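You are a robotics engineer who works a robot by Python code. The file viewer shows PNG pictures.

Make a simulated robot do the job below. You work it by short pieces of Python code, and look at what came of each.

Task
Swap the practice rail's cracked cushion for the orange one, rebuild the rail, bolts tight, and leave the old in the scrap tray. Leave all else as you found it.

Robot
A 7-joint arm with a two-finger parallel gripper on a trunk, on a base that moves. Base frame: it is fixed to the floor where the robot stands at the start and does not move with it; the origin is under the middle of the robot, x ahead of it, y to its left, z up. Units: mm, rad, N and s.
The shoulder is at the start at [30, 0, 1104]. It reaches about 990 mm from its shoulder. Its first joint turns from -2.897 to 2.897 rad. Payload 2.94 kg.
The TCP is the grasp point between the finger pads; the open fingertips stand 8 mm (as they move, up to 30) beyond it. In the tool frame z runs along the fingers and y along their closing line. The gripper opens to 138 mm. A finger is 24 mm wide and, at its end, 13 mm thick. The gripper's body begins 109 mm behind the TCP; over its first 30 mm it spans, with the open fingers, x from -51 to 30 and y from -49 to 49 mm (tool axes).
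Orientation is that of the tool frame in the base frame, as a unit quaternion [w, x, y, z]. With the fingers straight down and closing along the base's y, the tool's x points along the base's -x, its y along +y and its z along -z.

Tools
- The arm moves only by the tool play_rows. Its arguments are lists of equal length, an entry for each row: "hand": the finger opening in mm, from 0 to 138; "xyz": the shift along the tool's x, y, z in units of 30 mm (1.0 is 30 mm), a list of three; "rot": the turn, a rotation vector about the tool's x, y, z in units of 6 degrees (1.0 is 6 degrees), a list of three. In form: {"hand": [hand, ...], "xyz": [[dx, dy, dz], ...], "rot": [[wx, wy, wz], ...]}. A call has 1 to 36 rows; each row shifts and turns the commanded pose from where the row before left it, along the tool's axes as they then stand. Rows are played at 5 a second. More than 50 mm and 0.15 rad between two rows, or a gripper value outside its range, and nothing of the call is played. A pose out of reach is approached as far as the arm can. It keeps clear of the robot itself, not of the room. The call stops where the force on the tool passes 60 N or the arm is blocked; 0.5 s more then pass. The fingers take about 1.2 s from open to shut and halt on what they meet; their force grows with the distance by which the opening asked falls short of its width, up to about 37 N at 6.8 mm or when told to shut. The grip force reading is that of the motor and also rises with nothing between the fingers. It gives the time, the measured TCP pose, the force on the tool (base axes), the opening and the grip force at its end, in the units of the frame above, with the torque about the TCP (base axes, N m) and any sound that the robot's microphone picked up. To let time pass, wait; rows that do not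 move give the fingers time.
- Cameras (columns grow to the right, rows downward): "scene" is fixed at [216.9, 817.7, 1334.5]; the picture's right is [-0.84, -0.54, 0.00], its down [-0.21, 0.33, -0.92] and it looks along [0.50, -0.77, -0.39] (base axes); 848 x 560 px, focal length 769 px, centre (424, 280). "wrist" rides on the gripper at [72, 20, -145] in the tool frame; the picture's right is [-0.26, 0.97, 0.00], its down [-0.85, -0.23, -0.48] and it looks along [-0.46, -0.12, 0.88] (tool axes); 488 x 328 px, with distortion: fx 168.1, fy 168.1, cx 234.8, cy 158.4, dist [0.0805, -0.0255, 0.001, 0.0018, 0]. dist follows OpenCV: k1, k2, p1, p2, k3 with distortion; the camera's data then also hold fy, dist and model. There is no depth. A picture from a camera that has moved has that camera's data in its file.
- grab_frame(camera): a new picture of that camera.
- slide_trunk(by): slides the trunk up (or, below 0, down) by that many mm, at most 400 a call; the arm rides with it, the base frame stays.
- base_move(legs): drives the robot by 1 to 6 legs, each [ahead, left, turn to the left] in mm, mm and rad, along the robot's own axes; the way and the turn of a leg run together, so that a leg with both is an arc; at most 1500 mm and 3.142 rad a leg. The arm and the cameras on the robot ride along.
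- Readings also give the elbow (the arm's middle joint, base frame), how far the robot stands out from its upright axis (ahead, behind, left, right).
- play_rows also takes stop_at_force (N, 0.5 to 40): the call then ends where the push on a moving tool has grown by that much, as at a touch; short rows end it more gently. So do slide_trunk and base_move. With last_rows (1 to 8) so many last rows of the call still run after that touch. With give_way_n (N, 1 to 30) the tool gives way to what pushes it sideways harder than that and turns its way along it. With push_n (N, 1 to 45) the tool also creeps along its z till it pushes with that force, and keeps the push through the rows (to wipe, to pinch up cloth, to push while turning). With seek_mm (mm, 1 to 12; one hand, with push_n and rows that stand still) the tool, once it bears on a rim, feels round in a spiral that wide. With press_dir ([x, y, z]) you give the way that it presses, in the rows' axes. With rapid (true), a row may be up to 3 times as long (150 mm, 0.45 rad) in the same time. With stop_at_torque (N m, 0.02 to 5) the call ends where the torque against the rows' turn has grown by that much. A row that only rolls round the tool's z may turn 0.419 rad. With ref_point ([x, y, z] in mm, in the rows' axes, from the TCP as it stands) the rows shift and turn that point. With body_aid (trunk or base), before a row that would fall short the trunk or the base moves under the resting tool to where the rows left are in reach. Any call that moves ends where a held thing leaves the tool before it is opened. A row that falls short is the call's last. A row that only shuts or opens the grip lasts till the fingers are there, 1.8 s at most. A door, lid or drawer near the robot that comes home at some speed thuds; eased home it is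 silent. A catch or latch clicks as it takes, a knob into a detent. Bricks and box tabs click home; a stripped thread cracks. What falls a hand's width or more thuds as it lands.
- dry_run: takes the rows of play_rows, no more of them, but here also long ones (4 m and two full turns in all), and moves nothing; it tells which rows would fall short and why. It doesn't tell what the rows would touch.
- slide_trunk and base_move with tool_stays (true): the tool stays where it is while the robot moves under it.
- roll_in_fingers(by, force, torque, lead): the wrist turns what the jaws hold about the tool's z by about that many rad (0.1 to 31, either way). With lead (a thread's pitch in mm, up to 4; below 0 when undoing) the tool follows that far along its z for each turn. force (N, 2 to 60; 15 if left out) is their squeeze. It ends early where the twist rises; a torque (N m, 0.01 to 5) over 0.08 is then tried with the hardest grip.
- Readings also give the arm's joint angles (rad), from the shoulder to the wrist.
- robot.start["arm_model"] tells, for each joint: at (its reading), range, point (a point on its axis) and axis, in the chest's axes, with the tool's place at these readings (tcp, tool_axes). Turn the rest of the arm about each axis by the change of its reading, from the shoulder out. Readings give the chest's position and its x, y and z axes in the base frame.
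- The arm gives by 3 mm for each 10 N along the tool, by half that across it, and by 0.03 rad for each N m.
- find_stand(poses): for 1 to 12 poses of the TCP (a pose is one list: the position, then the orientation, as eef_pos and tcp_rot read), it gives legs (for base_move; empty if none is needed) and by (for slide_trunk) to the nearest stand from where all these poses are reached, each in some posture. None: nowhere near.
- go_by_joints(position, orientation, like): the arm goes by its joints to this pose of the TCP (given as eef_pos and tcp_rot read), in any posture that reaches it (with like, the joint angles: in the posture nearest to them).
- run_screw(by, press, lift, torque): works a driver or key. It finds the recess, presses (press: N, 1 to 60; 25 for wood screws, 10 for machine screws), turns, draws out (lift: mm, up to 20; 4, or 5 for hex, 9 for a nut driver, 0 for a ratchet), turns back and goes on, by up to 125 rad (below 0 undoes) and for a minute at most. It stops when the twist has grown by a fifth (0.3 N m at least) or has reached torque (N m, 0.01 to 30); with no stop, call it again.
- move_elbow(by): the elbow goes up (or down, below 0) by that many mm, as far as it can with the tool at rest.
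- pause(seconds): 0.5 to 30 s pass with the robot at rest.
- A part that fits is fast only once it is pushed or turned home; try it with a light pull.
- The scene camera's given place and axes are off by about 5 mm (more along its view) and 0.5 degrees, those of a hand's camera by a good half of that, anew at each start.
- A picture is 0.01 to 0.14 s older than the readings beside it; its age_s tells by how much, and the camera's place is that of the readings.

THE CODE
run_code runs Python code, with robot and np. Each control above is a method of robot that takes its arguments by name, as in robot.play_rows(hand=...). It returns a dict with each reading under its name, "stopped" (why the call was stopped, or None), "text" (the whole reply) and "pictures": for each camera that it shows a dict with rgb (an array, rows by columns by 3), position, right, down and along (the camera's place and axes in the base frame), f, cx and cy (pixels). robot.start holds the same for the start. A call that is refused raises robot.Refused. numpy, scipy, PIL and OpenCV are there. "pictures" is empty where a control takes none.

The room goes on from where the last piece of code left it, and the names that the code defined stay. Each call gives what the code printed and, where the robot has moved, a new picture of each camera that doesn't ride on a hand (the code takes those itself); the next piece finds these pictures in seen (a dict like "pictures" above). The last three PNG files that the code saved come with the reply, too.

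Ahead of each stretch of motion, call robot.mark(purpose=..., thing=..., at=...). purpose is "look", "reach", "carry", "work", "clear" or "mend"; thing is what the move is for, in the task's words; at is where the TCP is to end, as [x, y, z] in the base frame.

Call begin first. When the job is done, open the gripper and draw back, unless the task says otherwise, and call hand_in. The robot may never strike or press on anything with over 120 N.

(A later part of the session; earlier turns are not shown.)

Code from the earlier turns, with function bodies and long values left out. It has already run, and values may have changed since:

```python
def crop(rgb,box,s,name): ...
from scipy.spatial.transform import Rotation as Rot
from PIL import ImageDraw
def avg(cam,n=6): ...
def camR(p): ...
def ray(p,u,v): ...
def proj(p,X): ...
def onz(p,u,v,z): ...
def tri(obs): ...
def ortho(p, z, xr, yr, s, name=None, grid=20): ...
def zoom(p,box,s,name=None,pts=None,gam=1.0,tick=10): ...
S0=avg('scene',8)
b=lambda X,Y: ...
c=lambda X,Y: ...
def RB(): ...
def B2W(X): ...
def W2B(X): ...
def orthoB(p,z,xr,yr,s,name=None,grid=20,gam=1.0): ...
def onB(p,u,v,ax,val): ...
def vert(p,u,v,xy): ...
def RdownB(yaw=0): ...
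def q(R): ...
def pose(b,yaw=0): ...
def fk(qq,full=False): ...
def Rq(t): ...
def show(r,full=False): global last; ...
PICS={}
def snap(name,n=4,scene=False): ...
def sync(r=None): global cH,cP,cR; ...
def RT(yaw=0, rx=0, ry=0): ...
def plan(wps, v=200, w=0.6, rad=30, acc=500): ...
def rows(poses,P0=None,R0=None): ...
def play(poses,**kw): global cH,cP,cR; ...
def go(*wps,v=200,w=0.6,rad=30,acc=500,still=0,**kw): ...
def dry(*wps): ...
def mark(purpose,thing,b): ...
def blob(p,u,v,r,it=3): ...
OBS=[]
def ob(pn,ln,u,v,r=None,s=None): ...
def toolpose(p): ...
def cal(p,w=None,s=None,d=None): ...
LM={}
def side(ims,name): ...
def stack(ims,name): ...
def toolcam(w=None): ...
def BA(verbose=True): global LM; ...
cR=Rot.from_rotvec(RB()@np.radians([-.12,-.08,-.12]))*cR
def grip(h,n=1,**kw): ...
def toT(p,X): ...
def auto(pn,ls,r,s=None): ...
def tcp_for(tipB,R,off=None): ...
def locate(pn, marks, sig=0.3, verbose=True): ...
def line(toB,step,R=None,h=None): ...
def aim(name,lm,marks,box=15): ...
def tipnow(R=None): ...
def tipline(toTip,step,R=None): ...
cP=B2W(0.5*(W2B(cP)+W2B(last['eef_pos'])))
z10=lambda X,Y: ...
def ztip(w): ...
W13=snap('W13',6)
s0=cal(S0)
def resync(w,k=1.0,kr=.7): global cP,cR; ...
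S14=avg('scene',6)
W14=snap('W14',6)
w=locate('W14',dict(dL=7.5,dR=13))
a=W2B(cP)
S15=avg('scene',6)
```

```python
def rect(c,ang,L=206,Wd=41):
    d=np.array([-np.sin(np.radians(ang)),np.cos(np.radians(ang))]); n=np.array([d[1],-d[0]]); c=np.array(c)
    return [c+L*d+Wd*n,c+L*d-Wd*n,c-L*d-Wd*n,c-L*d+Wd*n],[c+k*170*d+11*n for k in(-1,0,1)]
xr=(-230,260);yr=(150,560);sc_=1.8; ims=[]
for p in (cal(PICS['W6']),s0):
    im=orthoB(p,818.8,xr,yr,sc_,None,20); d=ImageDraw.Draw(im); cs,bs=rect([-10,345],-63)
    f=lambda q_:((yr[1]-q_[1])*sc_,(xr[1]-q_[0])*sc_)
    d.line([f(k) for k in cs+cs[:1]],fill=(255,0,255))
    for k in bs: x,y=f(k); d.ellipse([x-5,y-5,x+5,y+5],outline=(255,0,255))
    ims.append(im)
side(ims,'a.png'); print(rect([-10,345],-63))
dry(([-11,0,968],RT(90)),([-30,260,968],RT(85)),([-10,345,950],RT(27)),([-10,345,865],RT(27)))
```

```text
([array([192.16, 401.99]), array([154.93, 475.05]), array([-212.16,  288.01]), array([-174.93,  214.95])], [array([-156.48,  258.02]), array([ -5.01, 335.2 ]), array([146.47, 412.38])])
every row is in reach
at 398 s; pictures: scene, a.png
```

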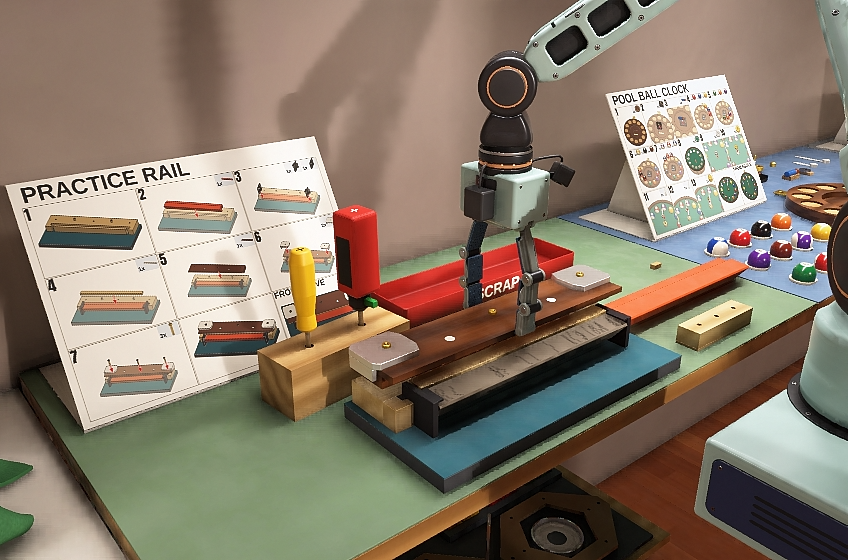

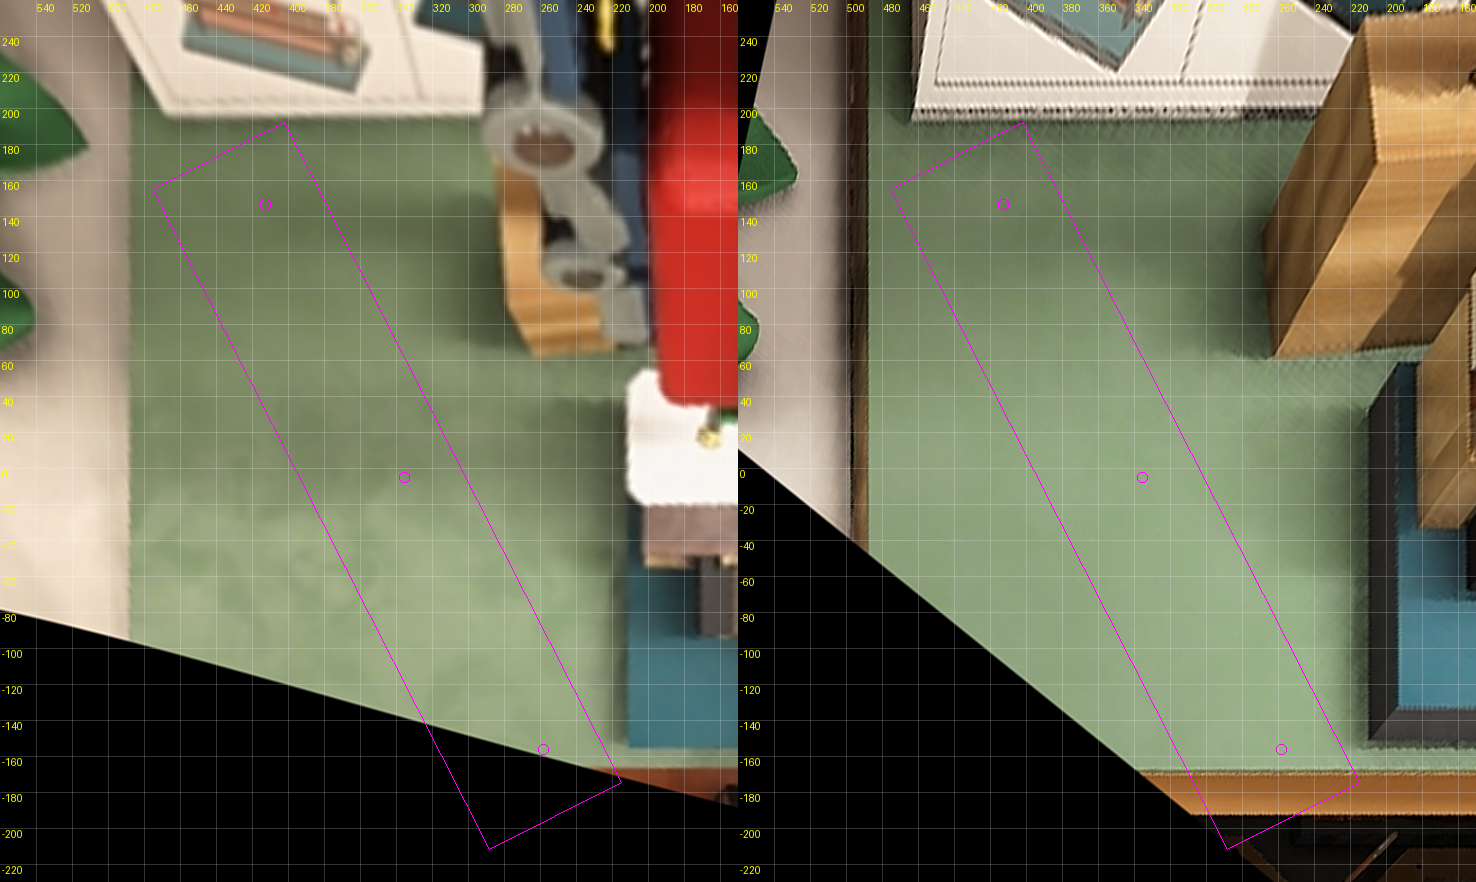

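```python
PARK=np.array([-10,360,865.7]); PY=32
mark('carry','cap rail to the free patch on the bench',PARK)
a=W2B(cP)
r=go(([a[0],a[1],970],RT(90)),([-22,70,972],RT(88)),([-14,340,965],RT(PY+2)),([PARK[0],PARK[1],930],RT(PY)),([PARK[0],PARK[1],885],),v=130,w=.45,rad=25,acc=300)
S16=avg('scene',6)
zoom(S16,(335,255,645,450),4.8,'a.png',gam=.8,tick=20)
```

```text
t402.5 B [ -9.08 360.4  888.1 ] rot(deg) [ 0.17 -0.33 31.96] F_B [ 0.73  0.03 -6.  ] T_B [ 0.05  0.05 -0.05] w 83.1 gf 36.4 stop None
    joints allow a turn about the tool's z of: [3.316, -3.84]
    cmd-meas [-0.92 -0.4  -3.1 ] [-0.25  0.26  0.04]
at 403 s; pictures: scene, a.png
```

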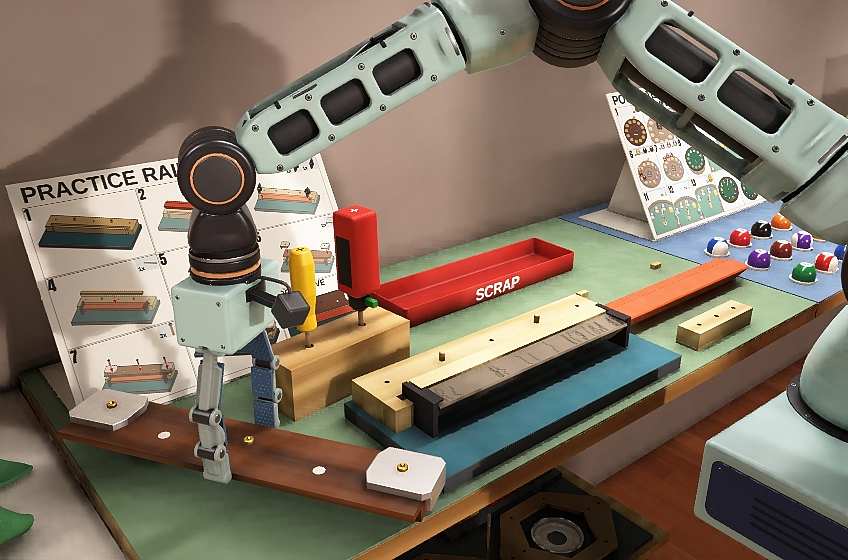

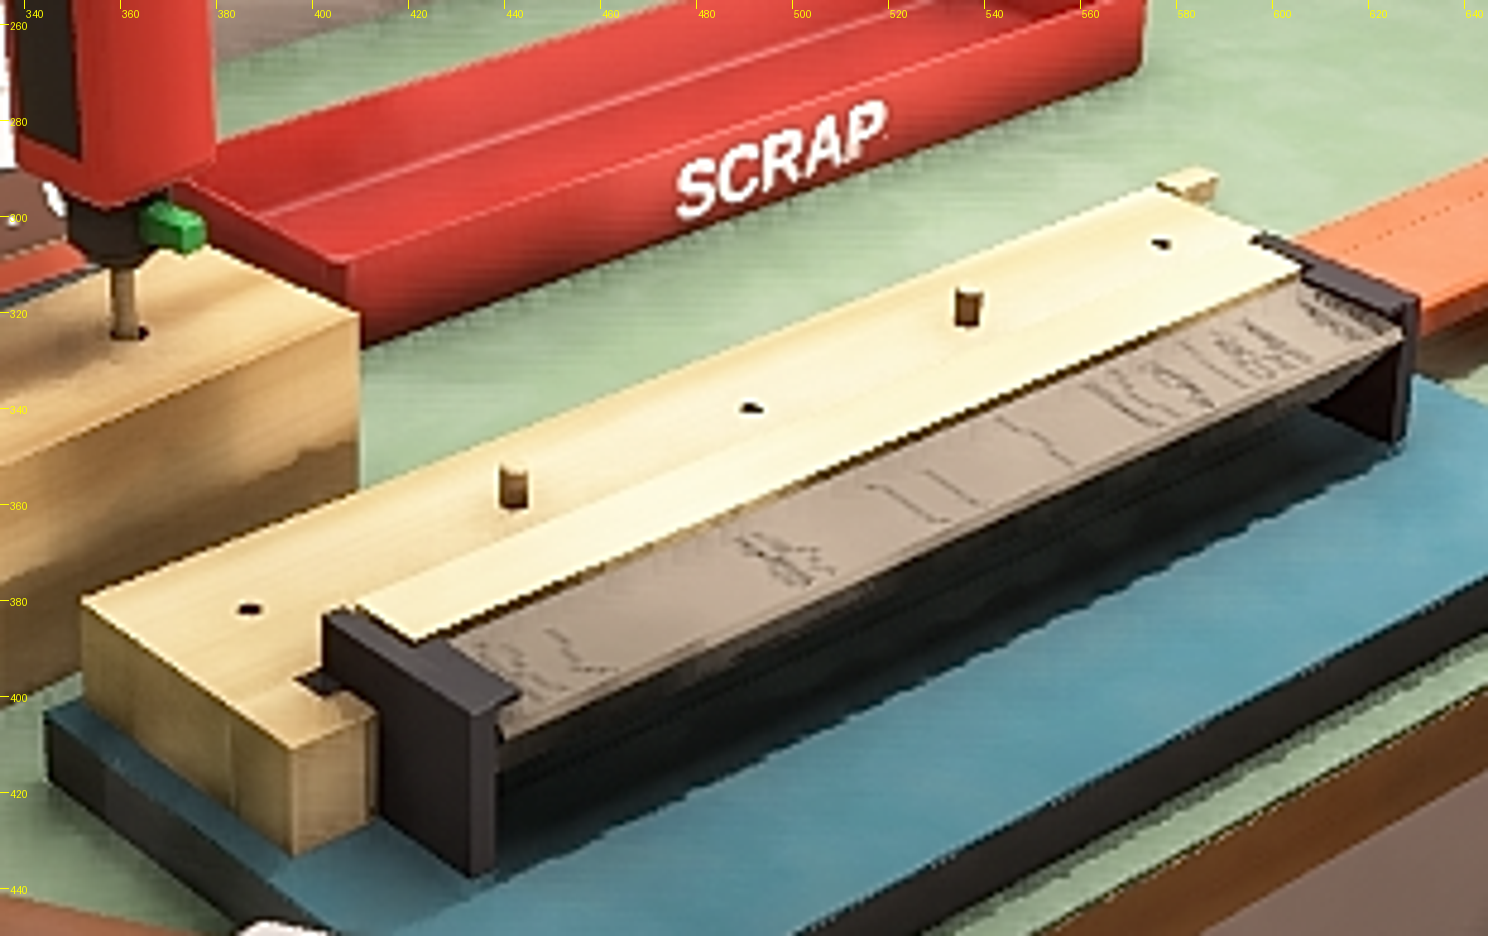

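```python
cP=cP+RB()@np.array([.5,.2,2.2])
a=W2B(cP)
ps=line([a[0],a[1],871],3); b_=W2B(ps[-1][0]); ps+=[(B2W(b_-[0,0,k]),cR,0) for k in np.arange(1,9.1,1.0)]
r=play(ps,stop_at_force=6)
S17=avg('scene',6)
zoom(S17,(50,370,460,560),3.8,'a.png',gam=.8,tick=20)
```

```text
t405.9 B [-10.22 360.66 864.2 ] rot(deg) [-0.23 -0.04 32.09] F_B [ 0.38  0.12 -1.8 ] T_B [-0.09 -0.11  0.04] w 83.1 gf 36.5 stop None
    joints allow a turn about the tool's z of: [3.316, -3.84]
    cmd-meas [ 0.72 -0.46 -2.2 ] [ 0.21  0.1  -0.09]
at 406 s; pictures: scene, a.png
```

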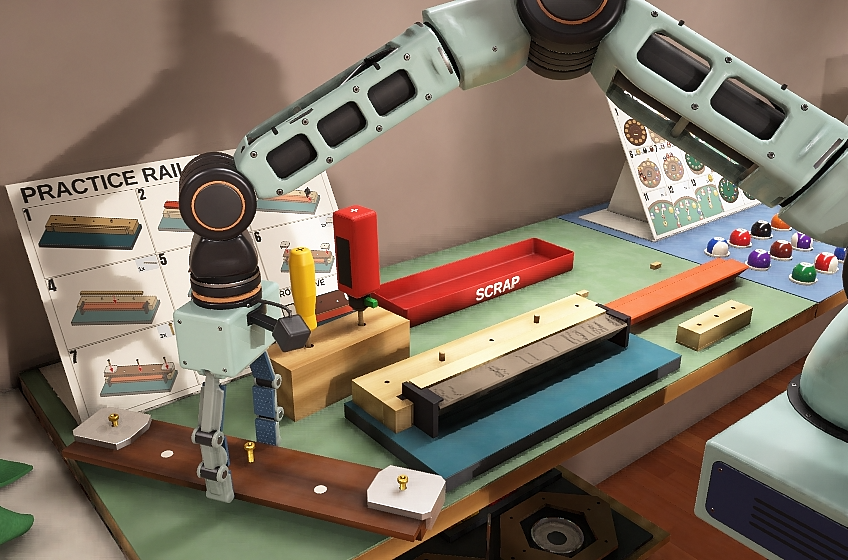

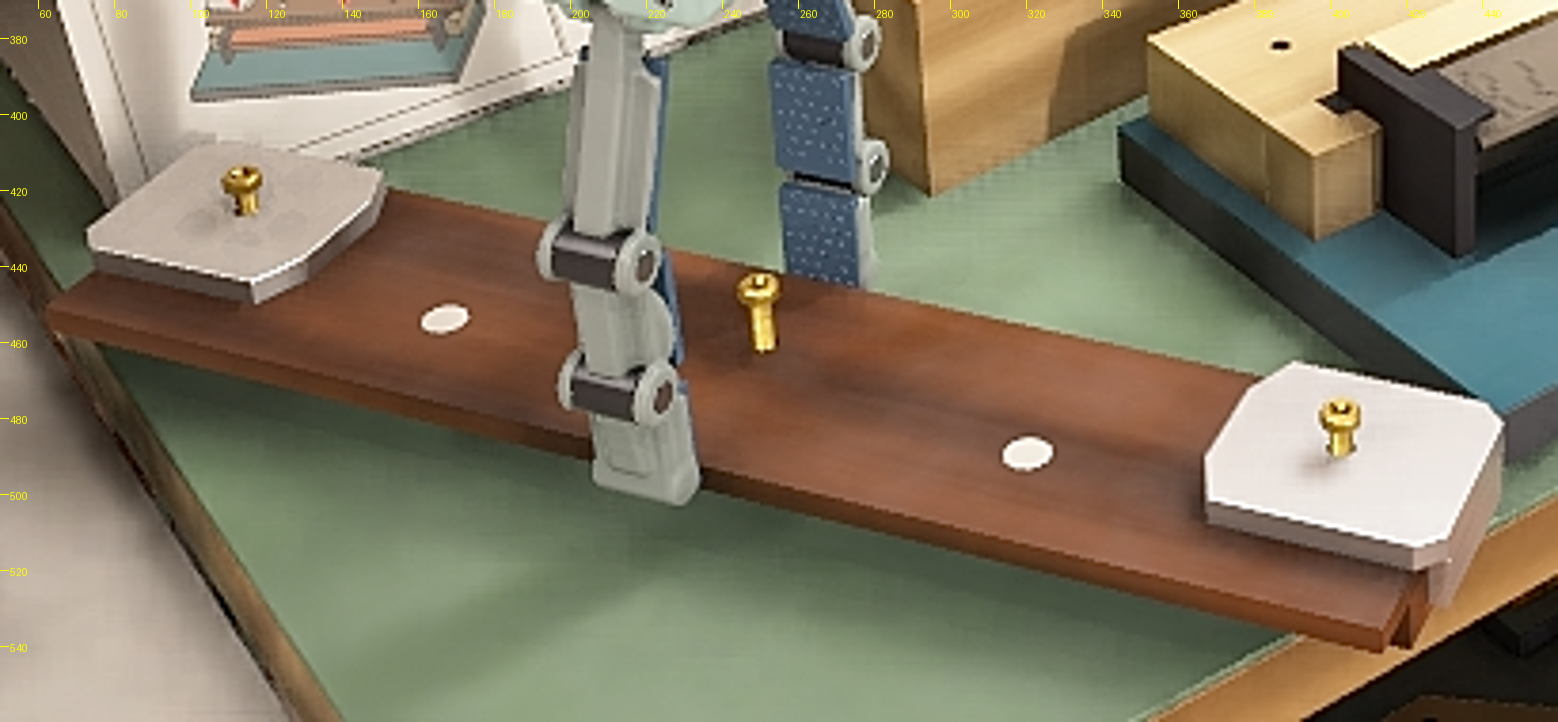

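```python
W15=snap('W15',4); PARK_CMD=(cP.copy(),cR); PARK_TCP=W2B(cal(W15)['P']); print(PARK_TCP)
s16=cal(S16); z48=lambda X,Y:(335+X/4.8,255+Y/4.8)
for n,xy in dict(stripBL=(357,606),stripFL=(412,642),stripFR=(1303,266)).items(): print(n,onB(s16,*z48(*xy),2,884.5))
for n,xy in dict(hL=(249,609),hM=(751,408),hR=(1161,244),dwL=(514,502),dwR=(968,321)).items(): print(n,onB(s16,*z48(*xy),2,867.3))
mark('clear','cap rail',PARK+[0,0,70])
r=grip(97,2); a=W2B(cP)
mark('reach','wooden strip',[-45,0,908])
r=go(([a[0],a[1],945],RT(PY),97),([-50,230,975],RT(55),80),([-47,10,965],RT(90),46),([-45,0,945],RT(90),42),v=220,w=.7,rad=30,still=1)
W16=snap('W16',6); zoom(W16,(0,0,488,328),3,'b.png',tick=20); S18=avg('scene',6)
```

```text
[ -9.94 360.09 864.3 ]
stripBL [-37.81 165.62 884.5 ]
stripFL [-58.77 165.77 884.5 ]
stripFR [ -57.6  -161.73  884.5 ]
hL [  0.75 169.18 867.3 ]
hM [  1.04  -1.56 867.3 ]
hR [   1.25 -171.46  867.3 ]
dwL [  1.26  83.18 867.3 ]
dwR [  1.24 -87.6  867.3 ]
t406.9 B [ -9.68 360.62 863.5 ] rot(deg) [-0.34 -0.05 32.09] F_B [-0.57  0.13 -0.1 ] T_B [-0.01 -0.03  0.04] w 97.5 gf 0.0 stop None
    mean force: [0.01, -0.08, -0.6]
    joints allow a turn about the tool's z of: [3.316, -3.84]
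    cmd-meas [ 0.18 -0.42 -1.5 ] [ 0.31  0.15 -0.09]
t410.5 B [-44.98   1.04 944.8 ] rot(deg) [ 0.11  0.15 90.13] F_B [-0.26 -0.82 -0.2 ] T_B [-0.01 -0.03  0.01] w 41.9 gf 0.2 stop None
    joints allow a turn about the tool's z of: [4.363, -2.618]
    cmd-meas [-0.02 -1.04  0.2 ] [ 0.03 -0.16 -0.13]
at 411 s; pictures: scene, b.png
```

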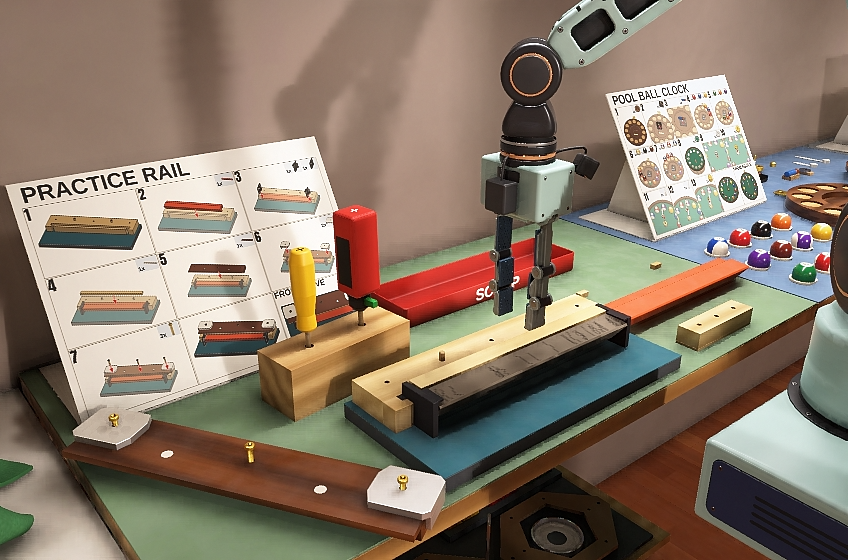

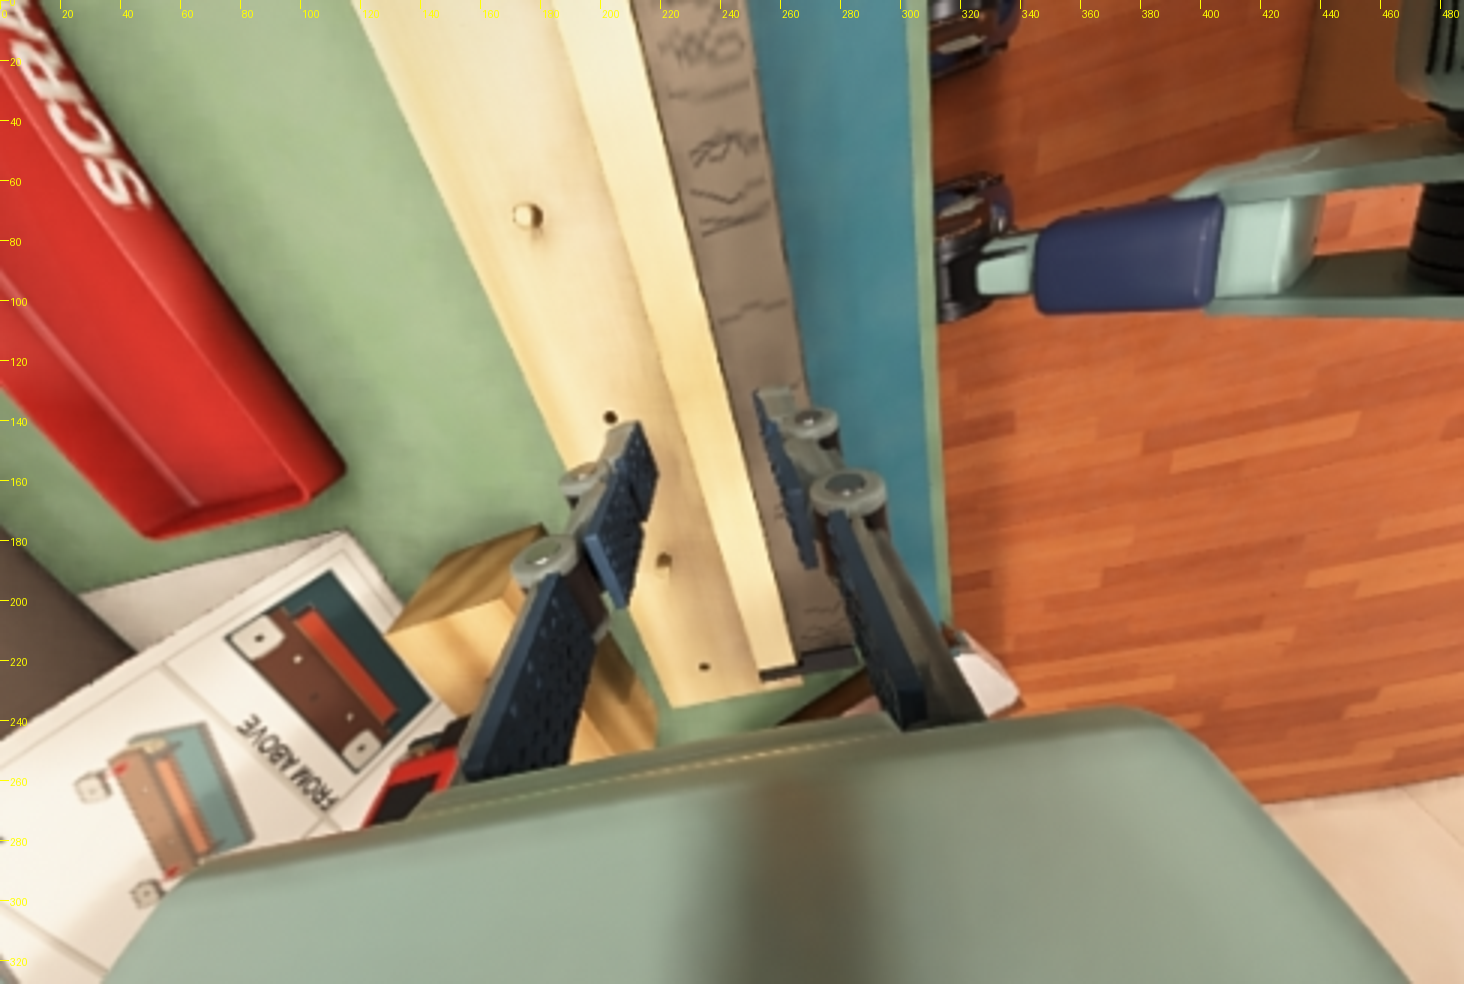

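```python
PICS['S16']=S16
ob('S16','hL',386.9,381.9,4.5,.3);ob('S16','hM',491.5,340,4,.3);ob('S16','hR',576.9,305.8,3.5,.3)
ob('W16','hM',203.4,139.2,3.8);ob('W16','hL',234.8,222.2,3.2,.3); ob('W16','sFR',168.5,196.5,None,3)
OBS.pop()
ob('W16','sBR',128.8,211.3); ob('S','sBR',375,304.8,None,.8); ob('W10','sBR',296,163.8,None,1.5); OBS.pop(); ob('W11','sBR',367,148.3); ob('W9','sBR',146.5,123)
ob('W16','uBL',224.3,235.8); ob('S16','uBL',352,380.2)
BA(False); print({k:W2B(LM[k]) for k in('hL','hM','sBR','uBL')})
w=cal(W16); s16=cal(S16); print(W2B(w['P']))
stack([orthoB(w,884,(-100,40),(-110,210),4.8,None,10),orthoB(s16,884,(-100,40),(-110,210),4.8,None,10)],'a.png')
stack([orthoB(w,876,(-100,-40),(-110,30),11,None,10),orthoB(s16,876,(-100,-40),(-110,30),11,None,10)],'b.png')
```

```text
wrist [0.49 0.23 1.44] [-0.43  0.    0.17] scene [ 3.15 -3.47 -2.15] [-0.12 -0.18  0.18] cost 28.89389448833442 101 fing [11.95  7.87 27.54  0.21]
sd [0.47 0.36 0.89] [0.11 0.07 0.06]
{'hL': array([ -0.15, 169.6 , 867.73]), 'hM': array([ -0.49,   0.25, 868.51]), 'sBR': array([148.52,  79.33, 887.57]), 'uBL': array([ 29.03, 199.49, 867.72])}
[-45.14  -0.14 945.05]
at 411 s; pictures: a.png, b.png
```

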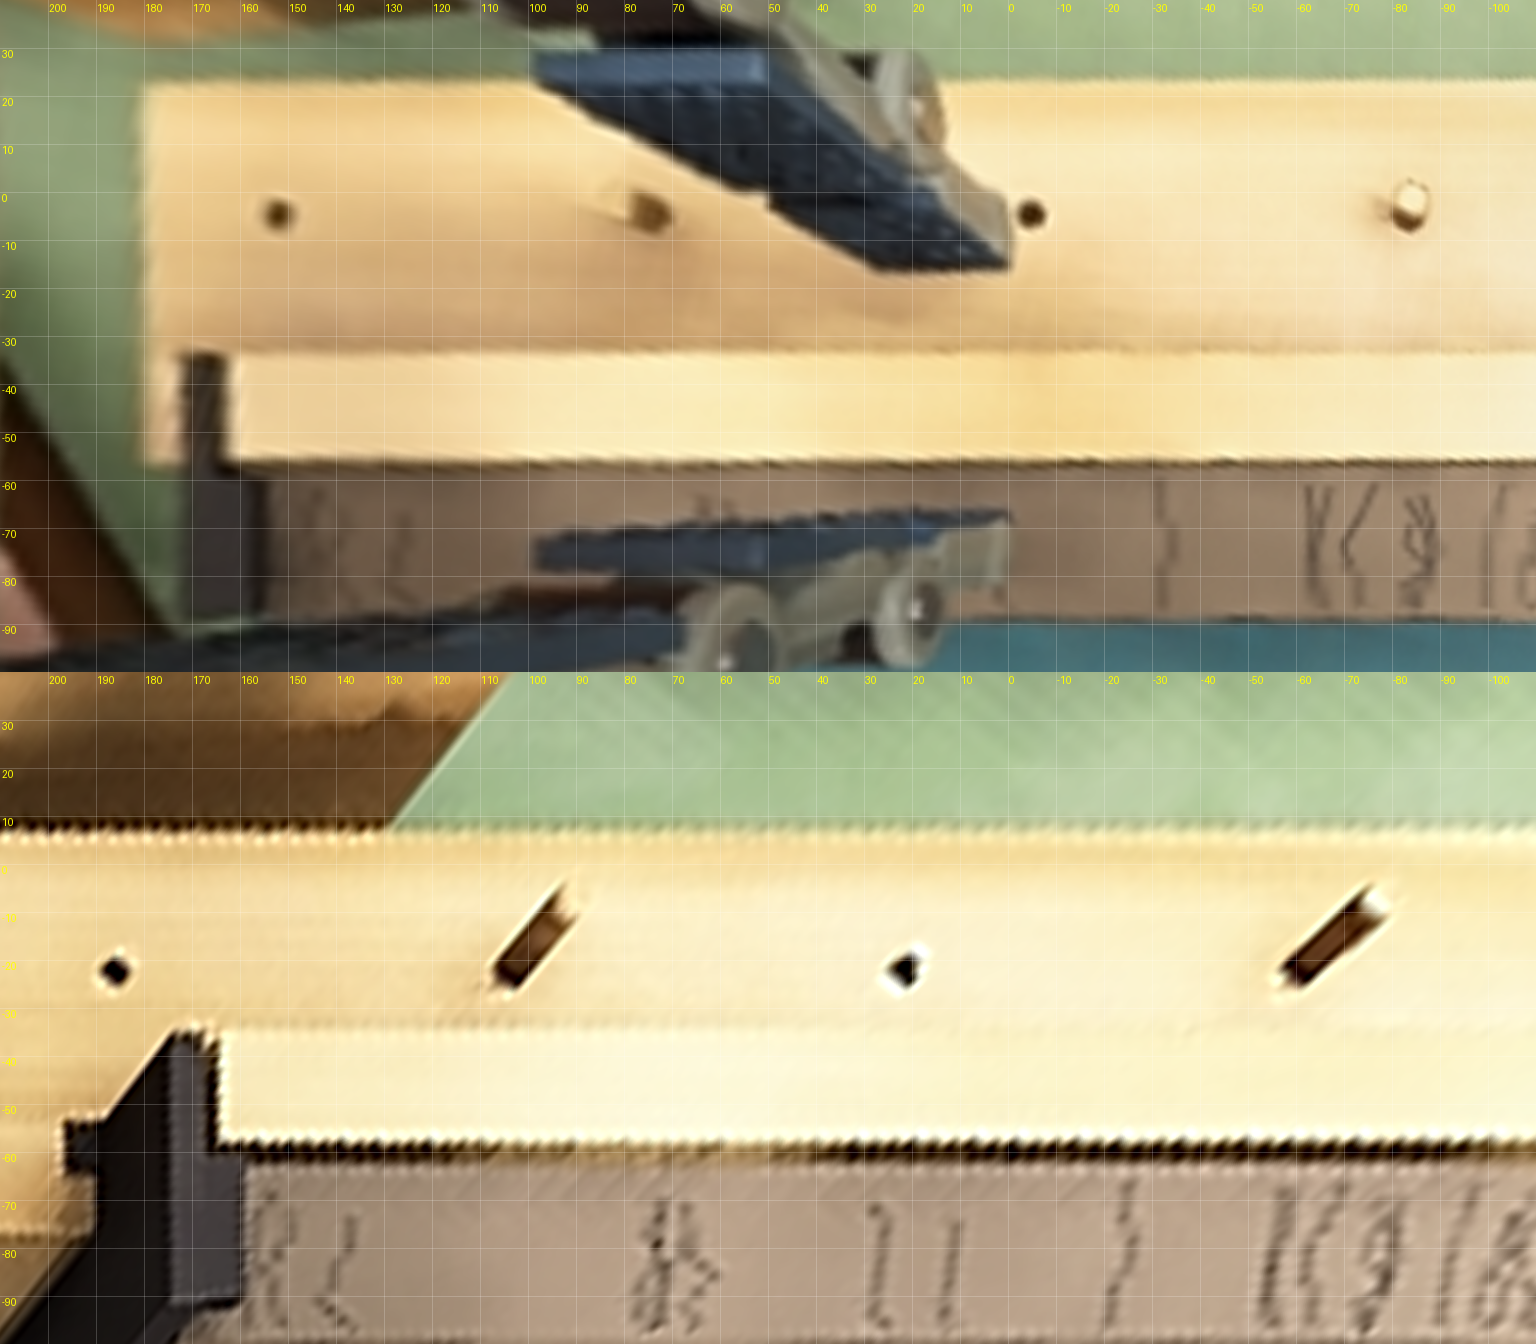

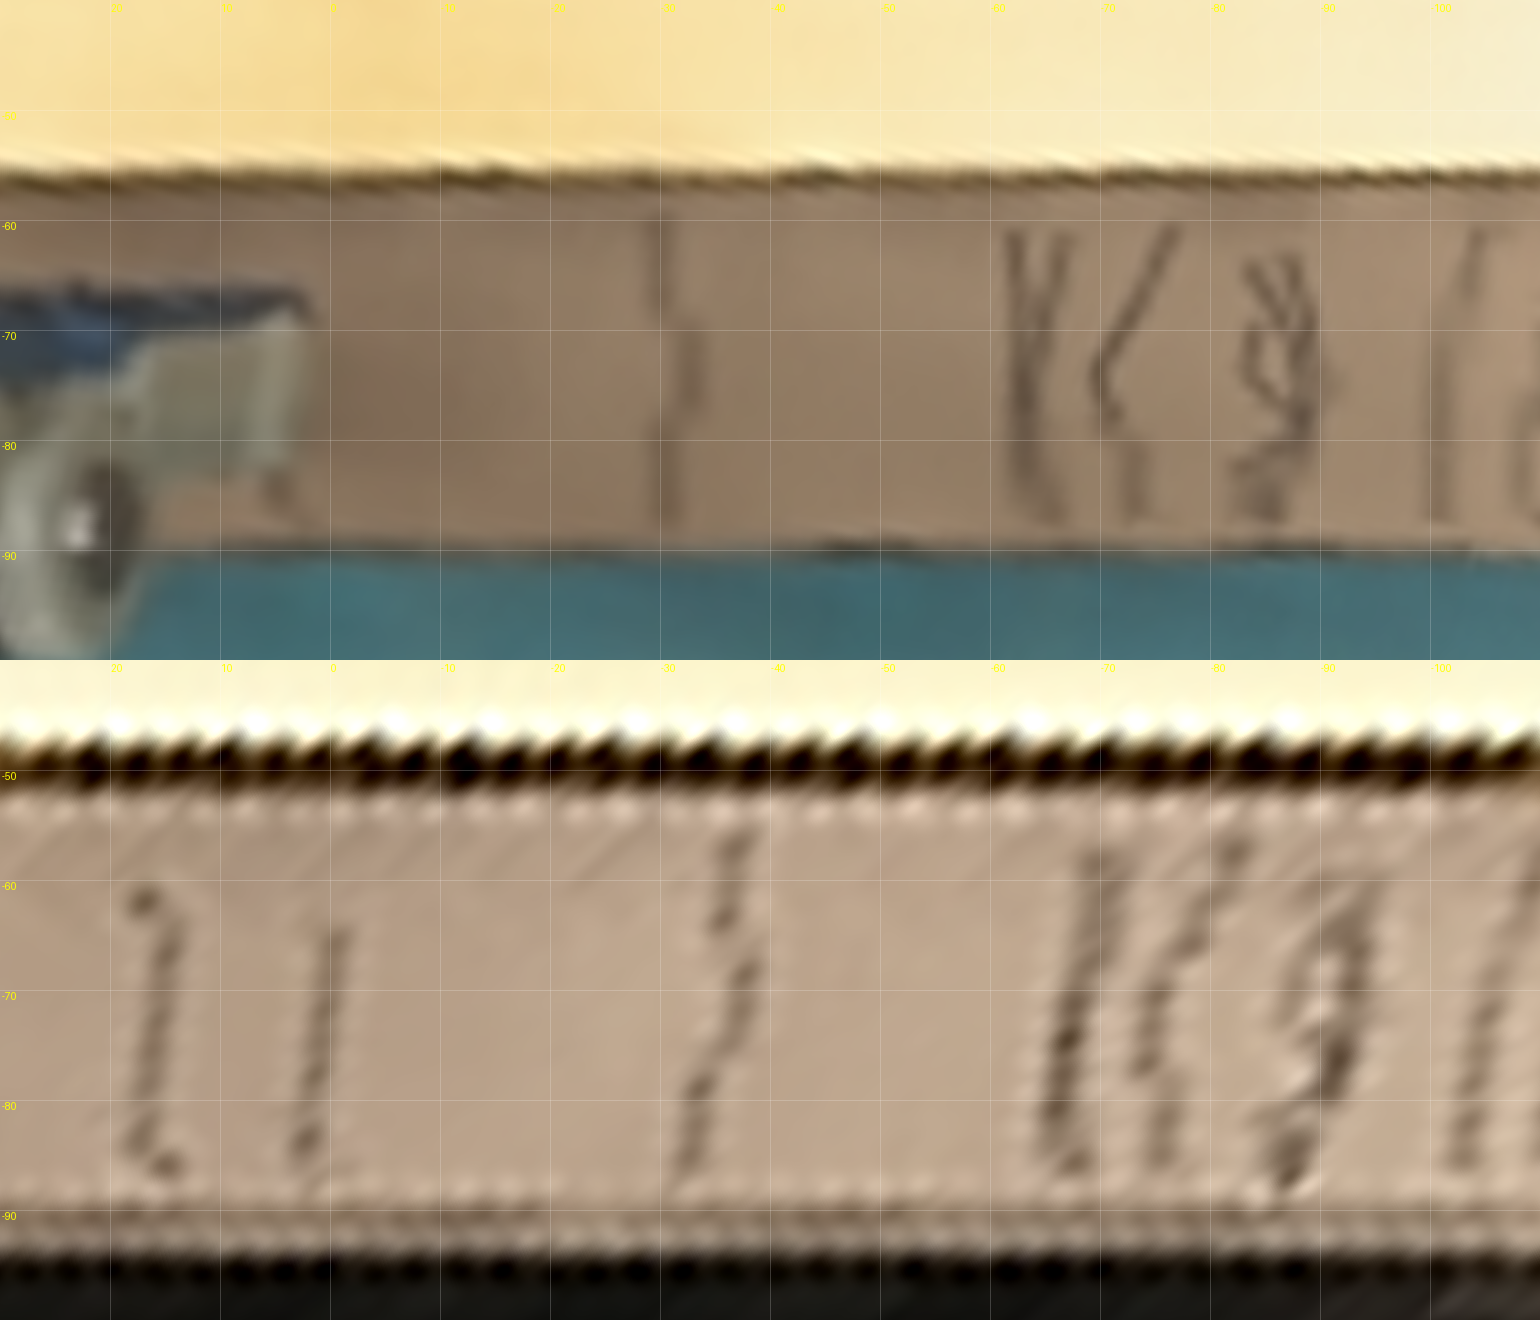

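```python
resync(w)
XS=-44.4
ps=plan([([XS,0,913],RT(90),32)],v=70); ps+=[(B2W([XS,0,913-k]),RT(90),32) for k in np.arange(.7,6.4,.7)]
r=play(ps,stop_at_force=2.5)
W17=snap('W17',6); w=locate('W17',dict(hL=3)); S19=avg('scene',6)
zoom(S19,(490,310,560,365),18,'a.png',gam=.8,tick=5); zoom(w,(190,100,300,200),10,'b.png')
```

```text
t413.9 B [-43.53   0.14 910.9 ] rot(deg) [ 0.13  0.02 89.65] F_B [ 0.06 -0.19  0.8 ] T_B [0.   0.03 0.  ] w 31.7 gf 0.1 stop stopped in row 11: the force on the tool changed by as much as was asked; the commanded pose now lies on the row's line, as far along as the tool got
    joints allow a turn about the tool's z of: [5.411, -2.618]
    stopped in row 11: the force on the tool changed by as much as was asked; the commanded pose now lies on the row's line, as far along as the tool got
W17 tcp [-44.2   -0.74 910.4 ] d [-0.2  -0.16 -0.3 ] [-0.01  0.01  0.01] res [0.22]
at 414 s; pictures: scene, a.png, b.png
```

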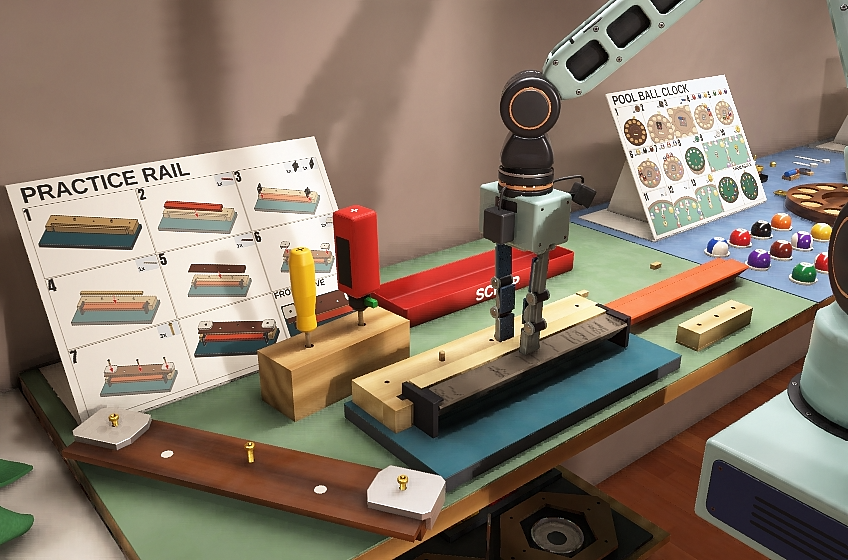

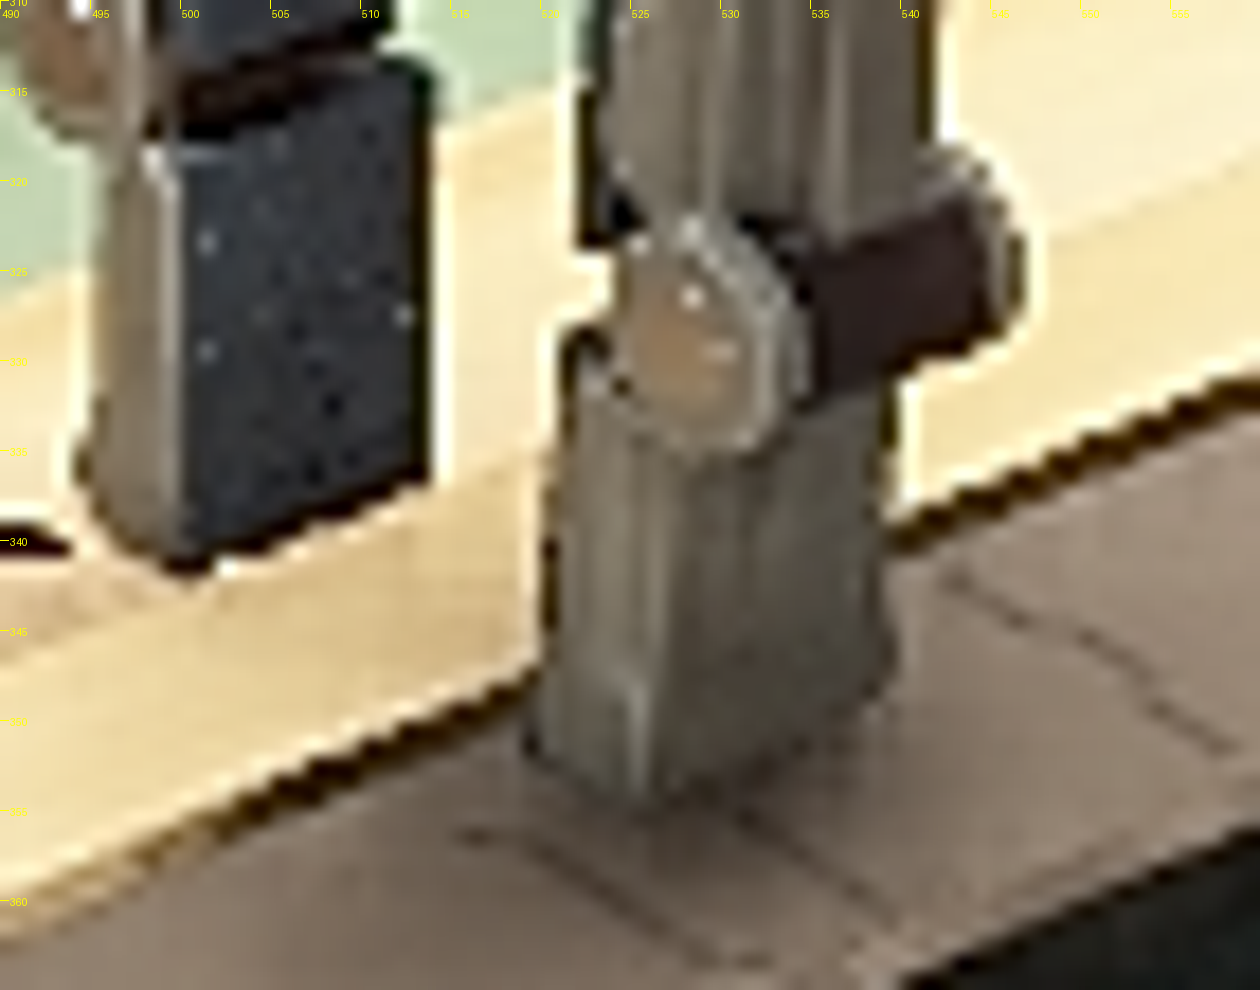

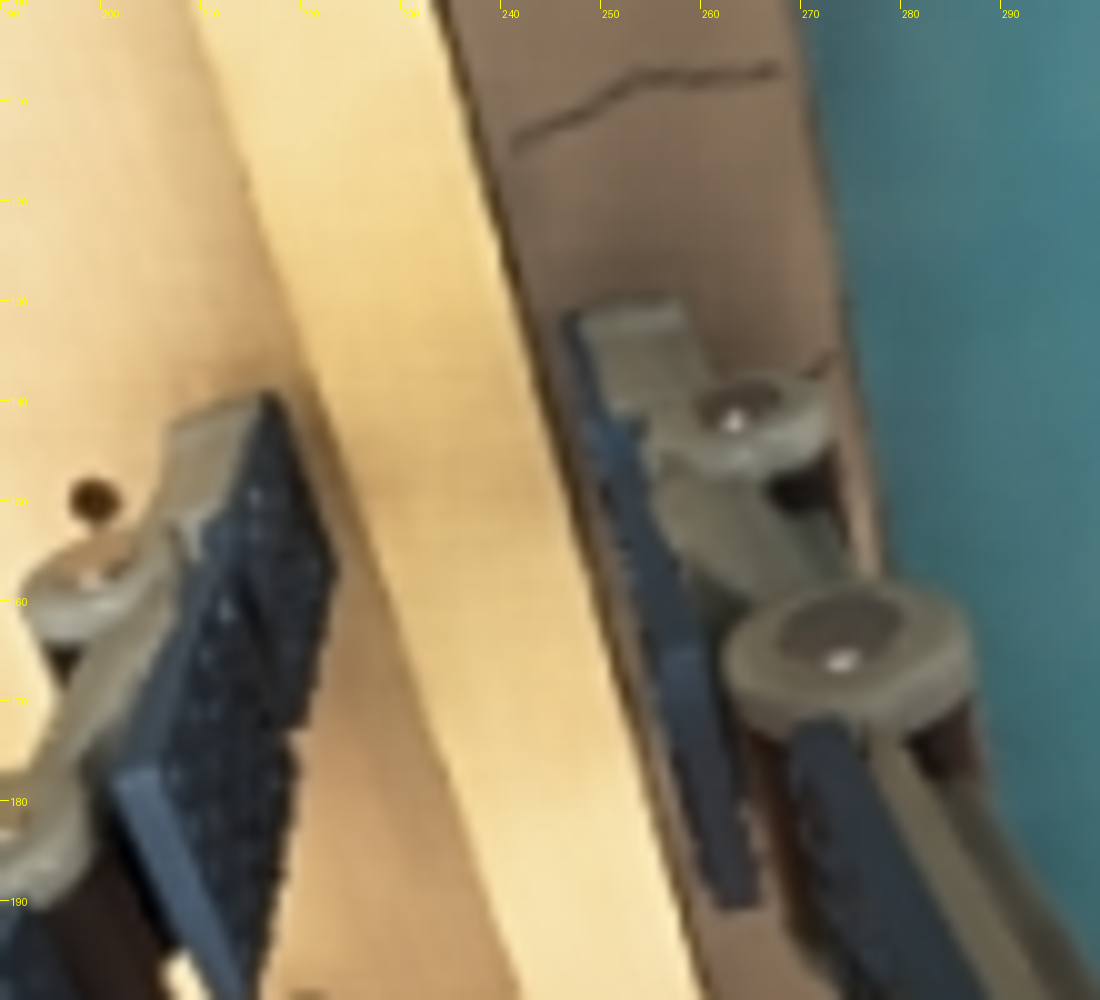

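```python
cP=0.5*(cP+w['P'])
r=grip(0,2)
W18=snap('W18',6); w=locate('W18',dict(hL=3)); STRIP_TCP=W2B(w['P']); STRIP_R=Rot.from_matrix(w['R'])
if r['width']>18:
    a=W2B(cP); mark('carry','wooden strip',a+[0,0,20])
    r=play(line(a+[0,0,12],1.2),stop_at_force=16)
S20=avg('scene',6)
zoom(S20,(385,270,645,440),5.8,'a.png',gam=.8,tick=20); zoom(W18,(190,100,300,200),10,'b.png')
```

```text
t414.9 B [-43.63   0.11 910.9 ] rot(deg) [ 0.23  0.17 89.65] F_B [ 0.25 -0.13  0.4 ] T_B [-0.01  0.01  0.  ] w 23.3 gf 37.3 stop None
    mean force: [-0.13, 0.0, 0.22]
    joints allow a turn about the tool's z of: [5.411, -2.618]
    cmd-meas [-0.24 -0.41 -0.25] [ 0.02 -0.16 -0.  ]
W18 tcp [-44.37  -0.77 910.47] d [-0.19 -0.14 -0.26] [-0.01  0.01  0.01] res [0.19]
t417.2 B [-45.4    0.38 921.3 ] rot(deg) [ 0.13  0.02 89.65] F_B [-0.48 -0.15 -0.3 ] T_B [ 0.01  0.   -0.01] w 23.3 gf 36.8 stop None
    joints allow a turn about the tool's z of: [5.411, -2.618]
    cmd-meas [ 1.53 -0.68  1.35] [0. 0. 0.]
at 417 s; pictures: scene, a.png, b.png
```

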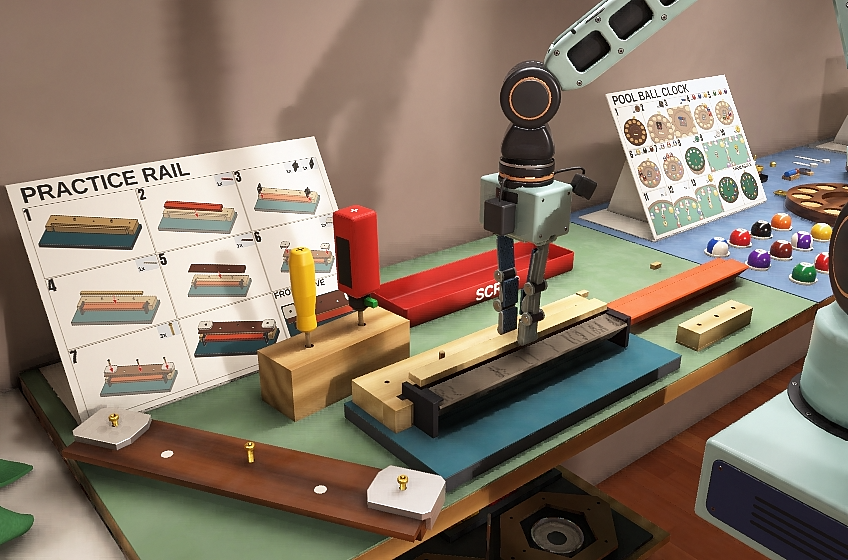

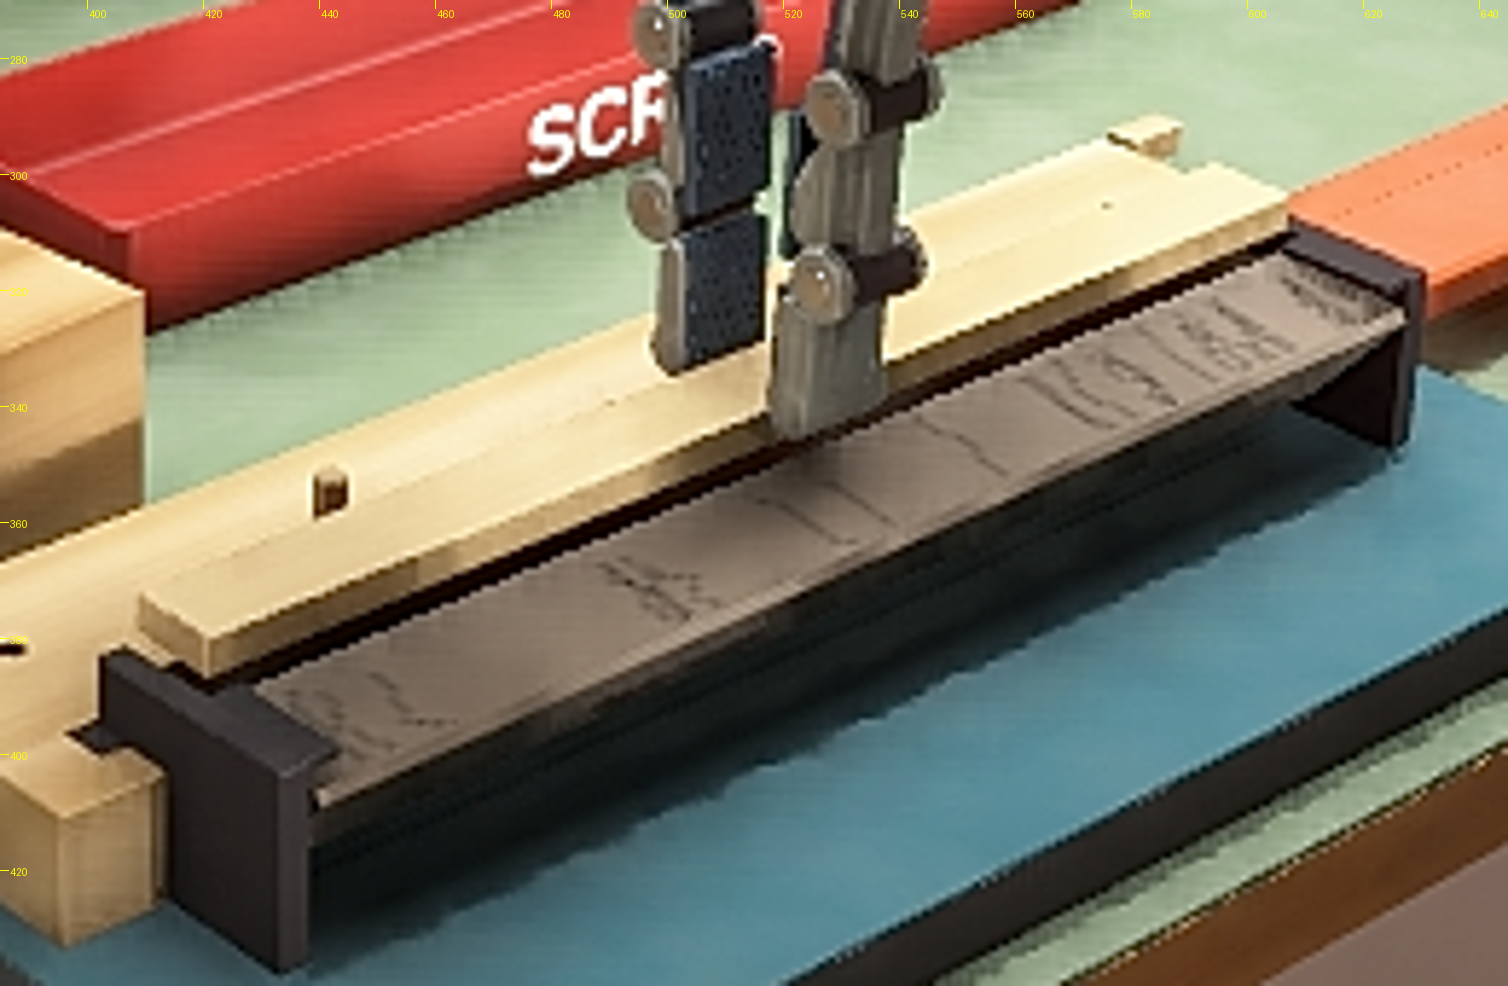

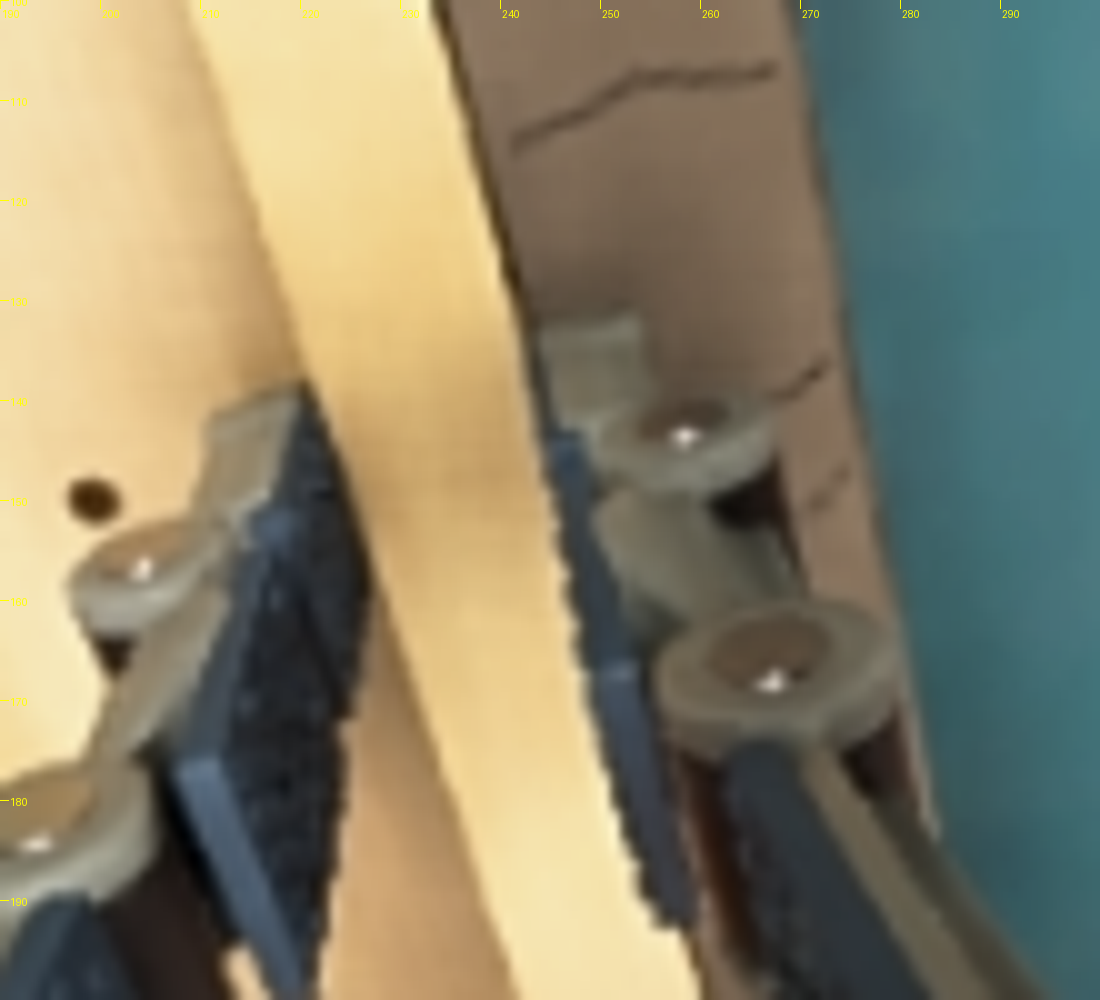

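```python
a=W2B(cP); cP=cP+RB()@np.array([-.7,0,-.5])
r=go(([a[0]+3,a[1]-3,950],),v=100,still=1)
S21=avg('scene',6); W19=snap('W19',6)
zoom(S21,(385,330,475,440),12,'a.png',gam=.6,tick=10)
zoom(S21,(560,255,670,355),12,'b.png',gam=.6,tick=10)
side([orthoB(cal(PICS[n]),826,(70,130),yr,8,None,10) for n,yr in (('W10',(-315,-255)),('W11',(-520,-460)),('S16',(-520,-460)))],'c.png')
```

```text
t418.1 B [-41.57  -3.95 950.5 ] rot(deg) [ 0.13  0.02 89.65] F_B [ 0.76 -0.07 -0.8 ] T_B [-0.01 -0.03 -0.03] w 23.3 gf 36.5 stop None
    joints allow a turn about the tool's z of: [4.363, -2.618]
    cmd-meas [ 0.71  0.65 -0.5 ] [0. 0. 0.]
at 418 s; pictures: scene, a.png, b.png, c.png
```

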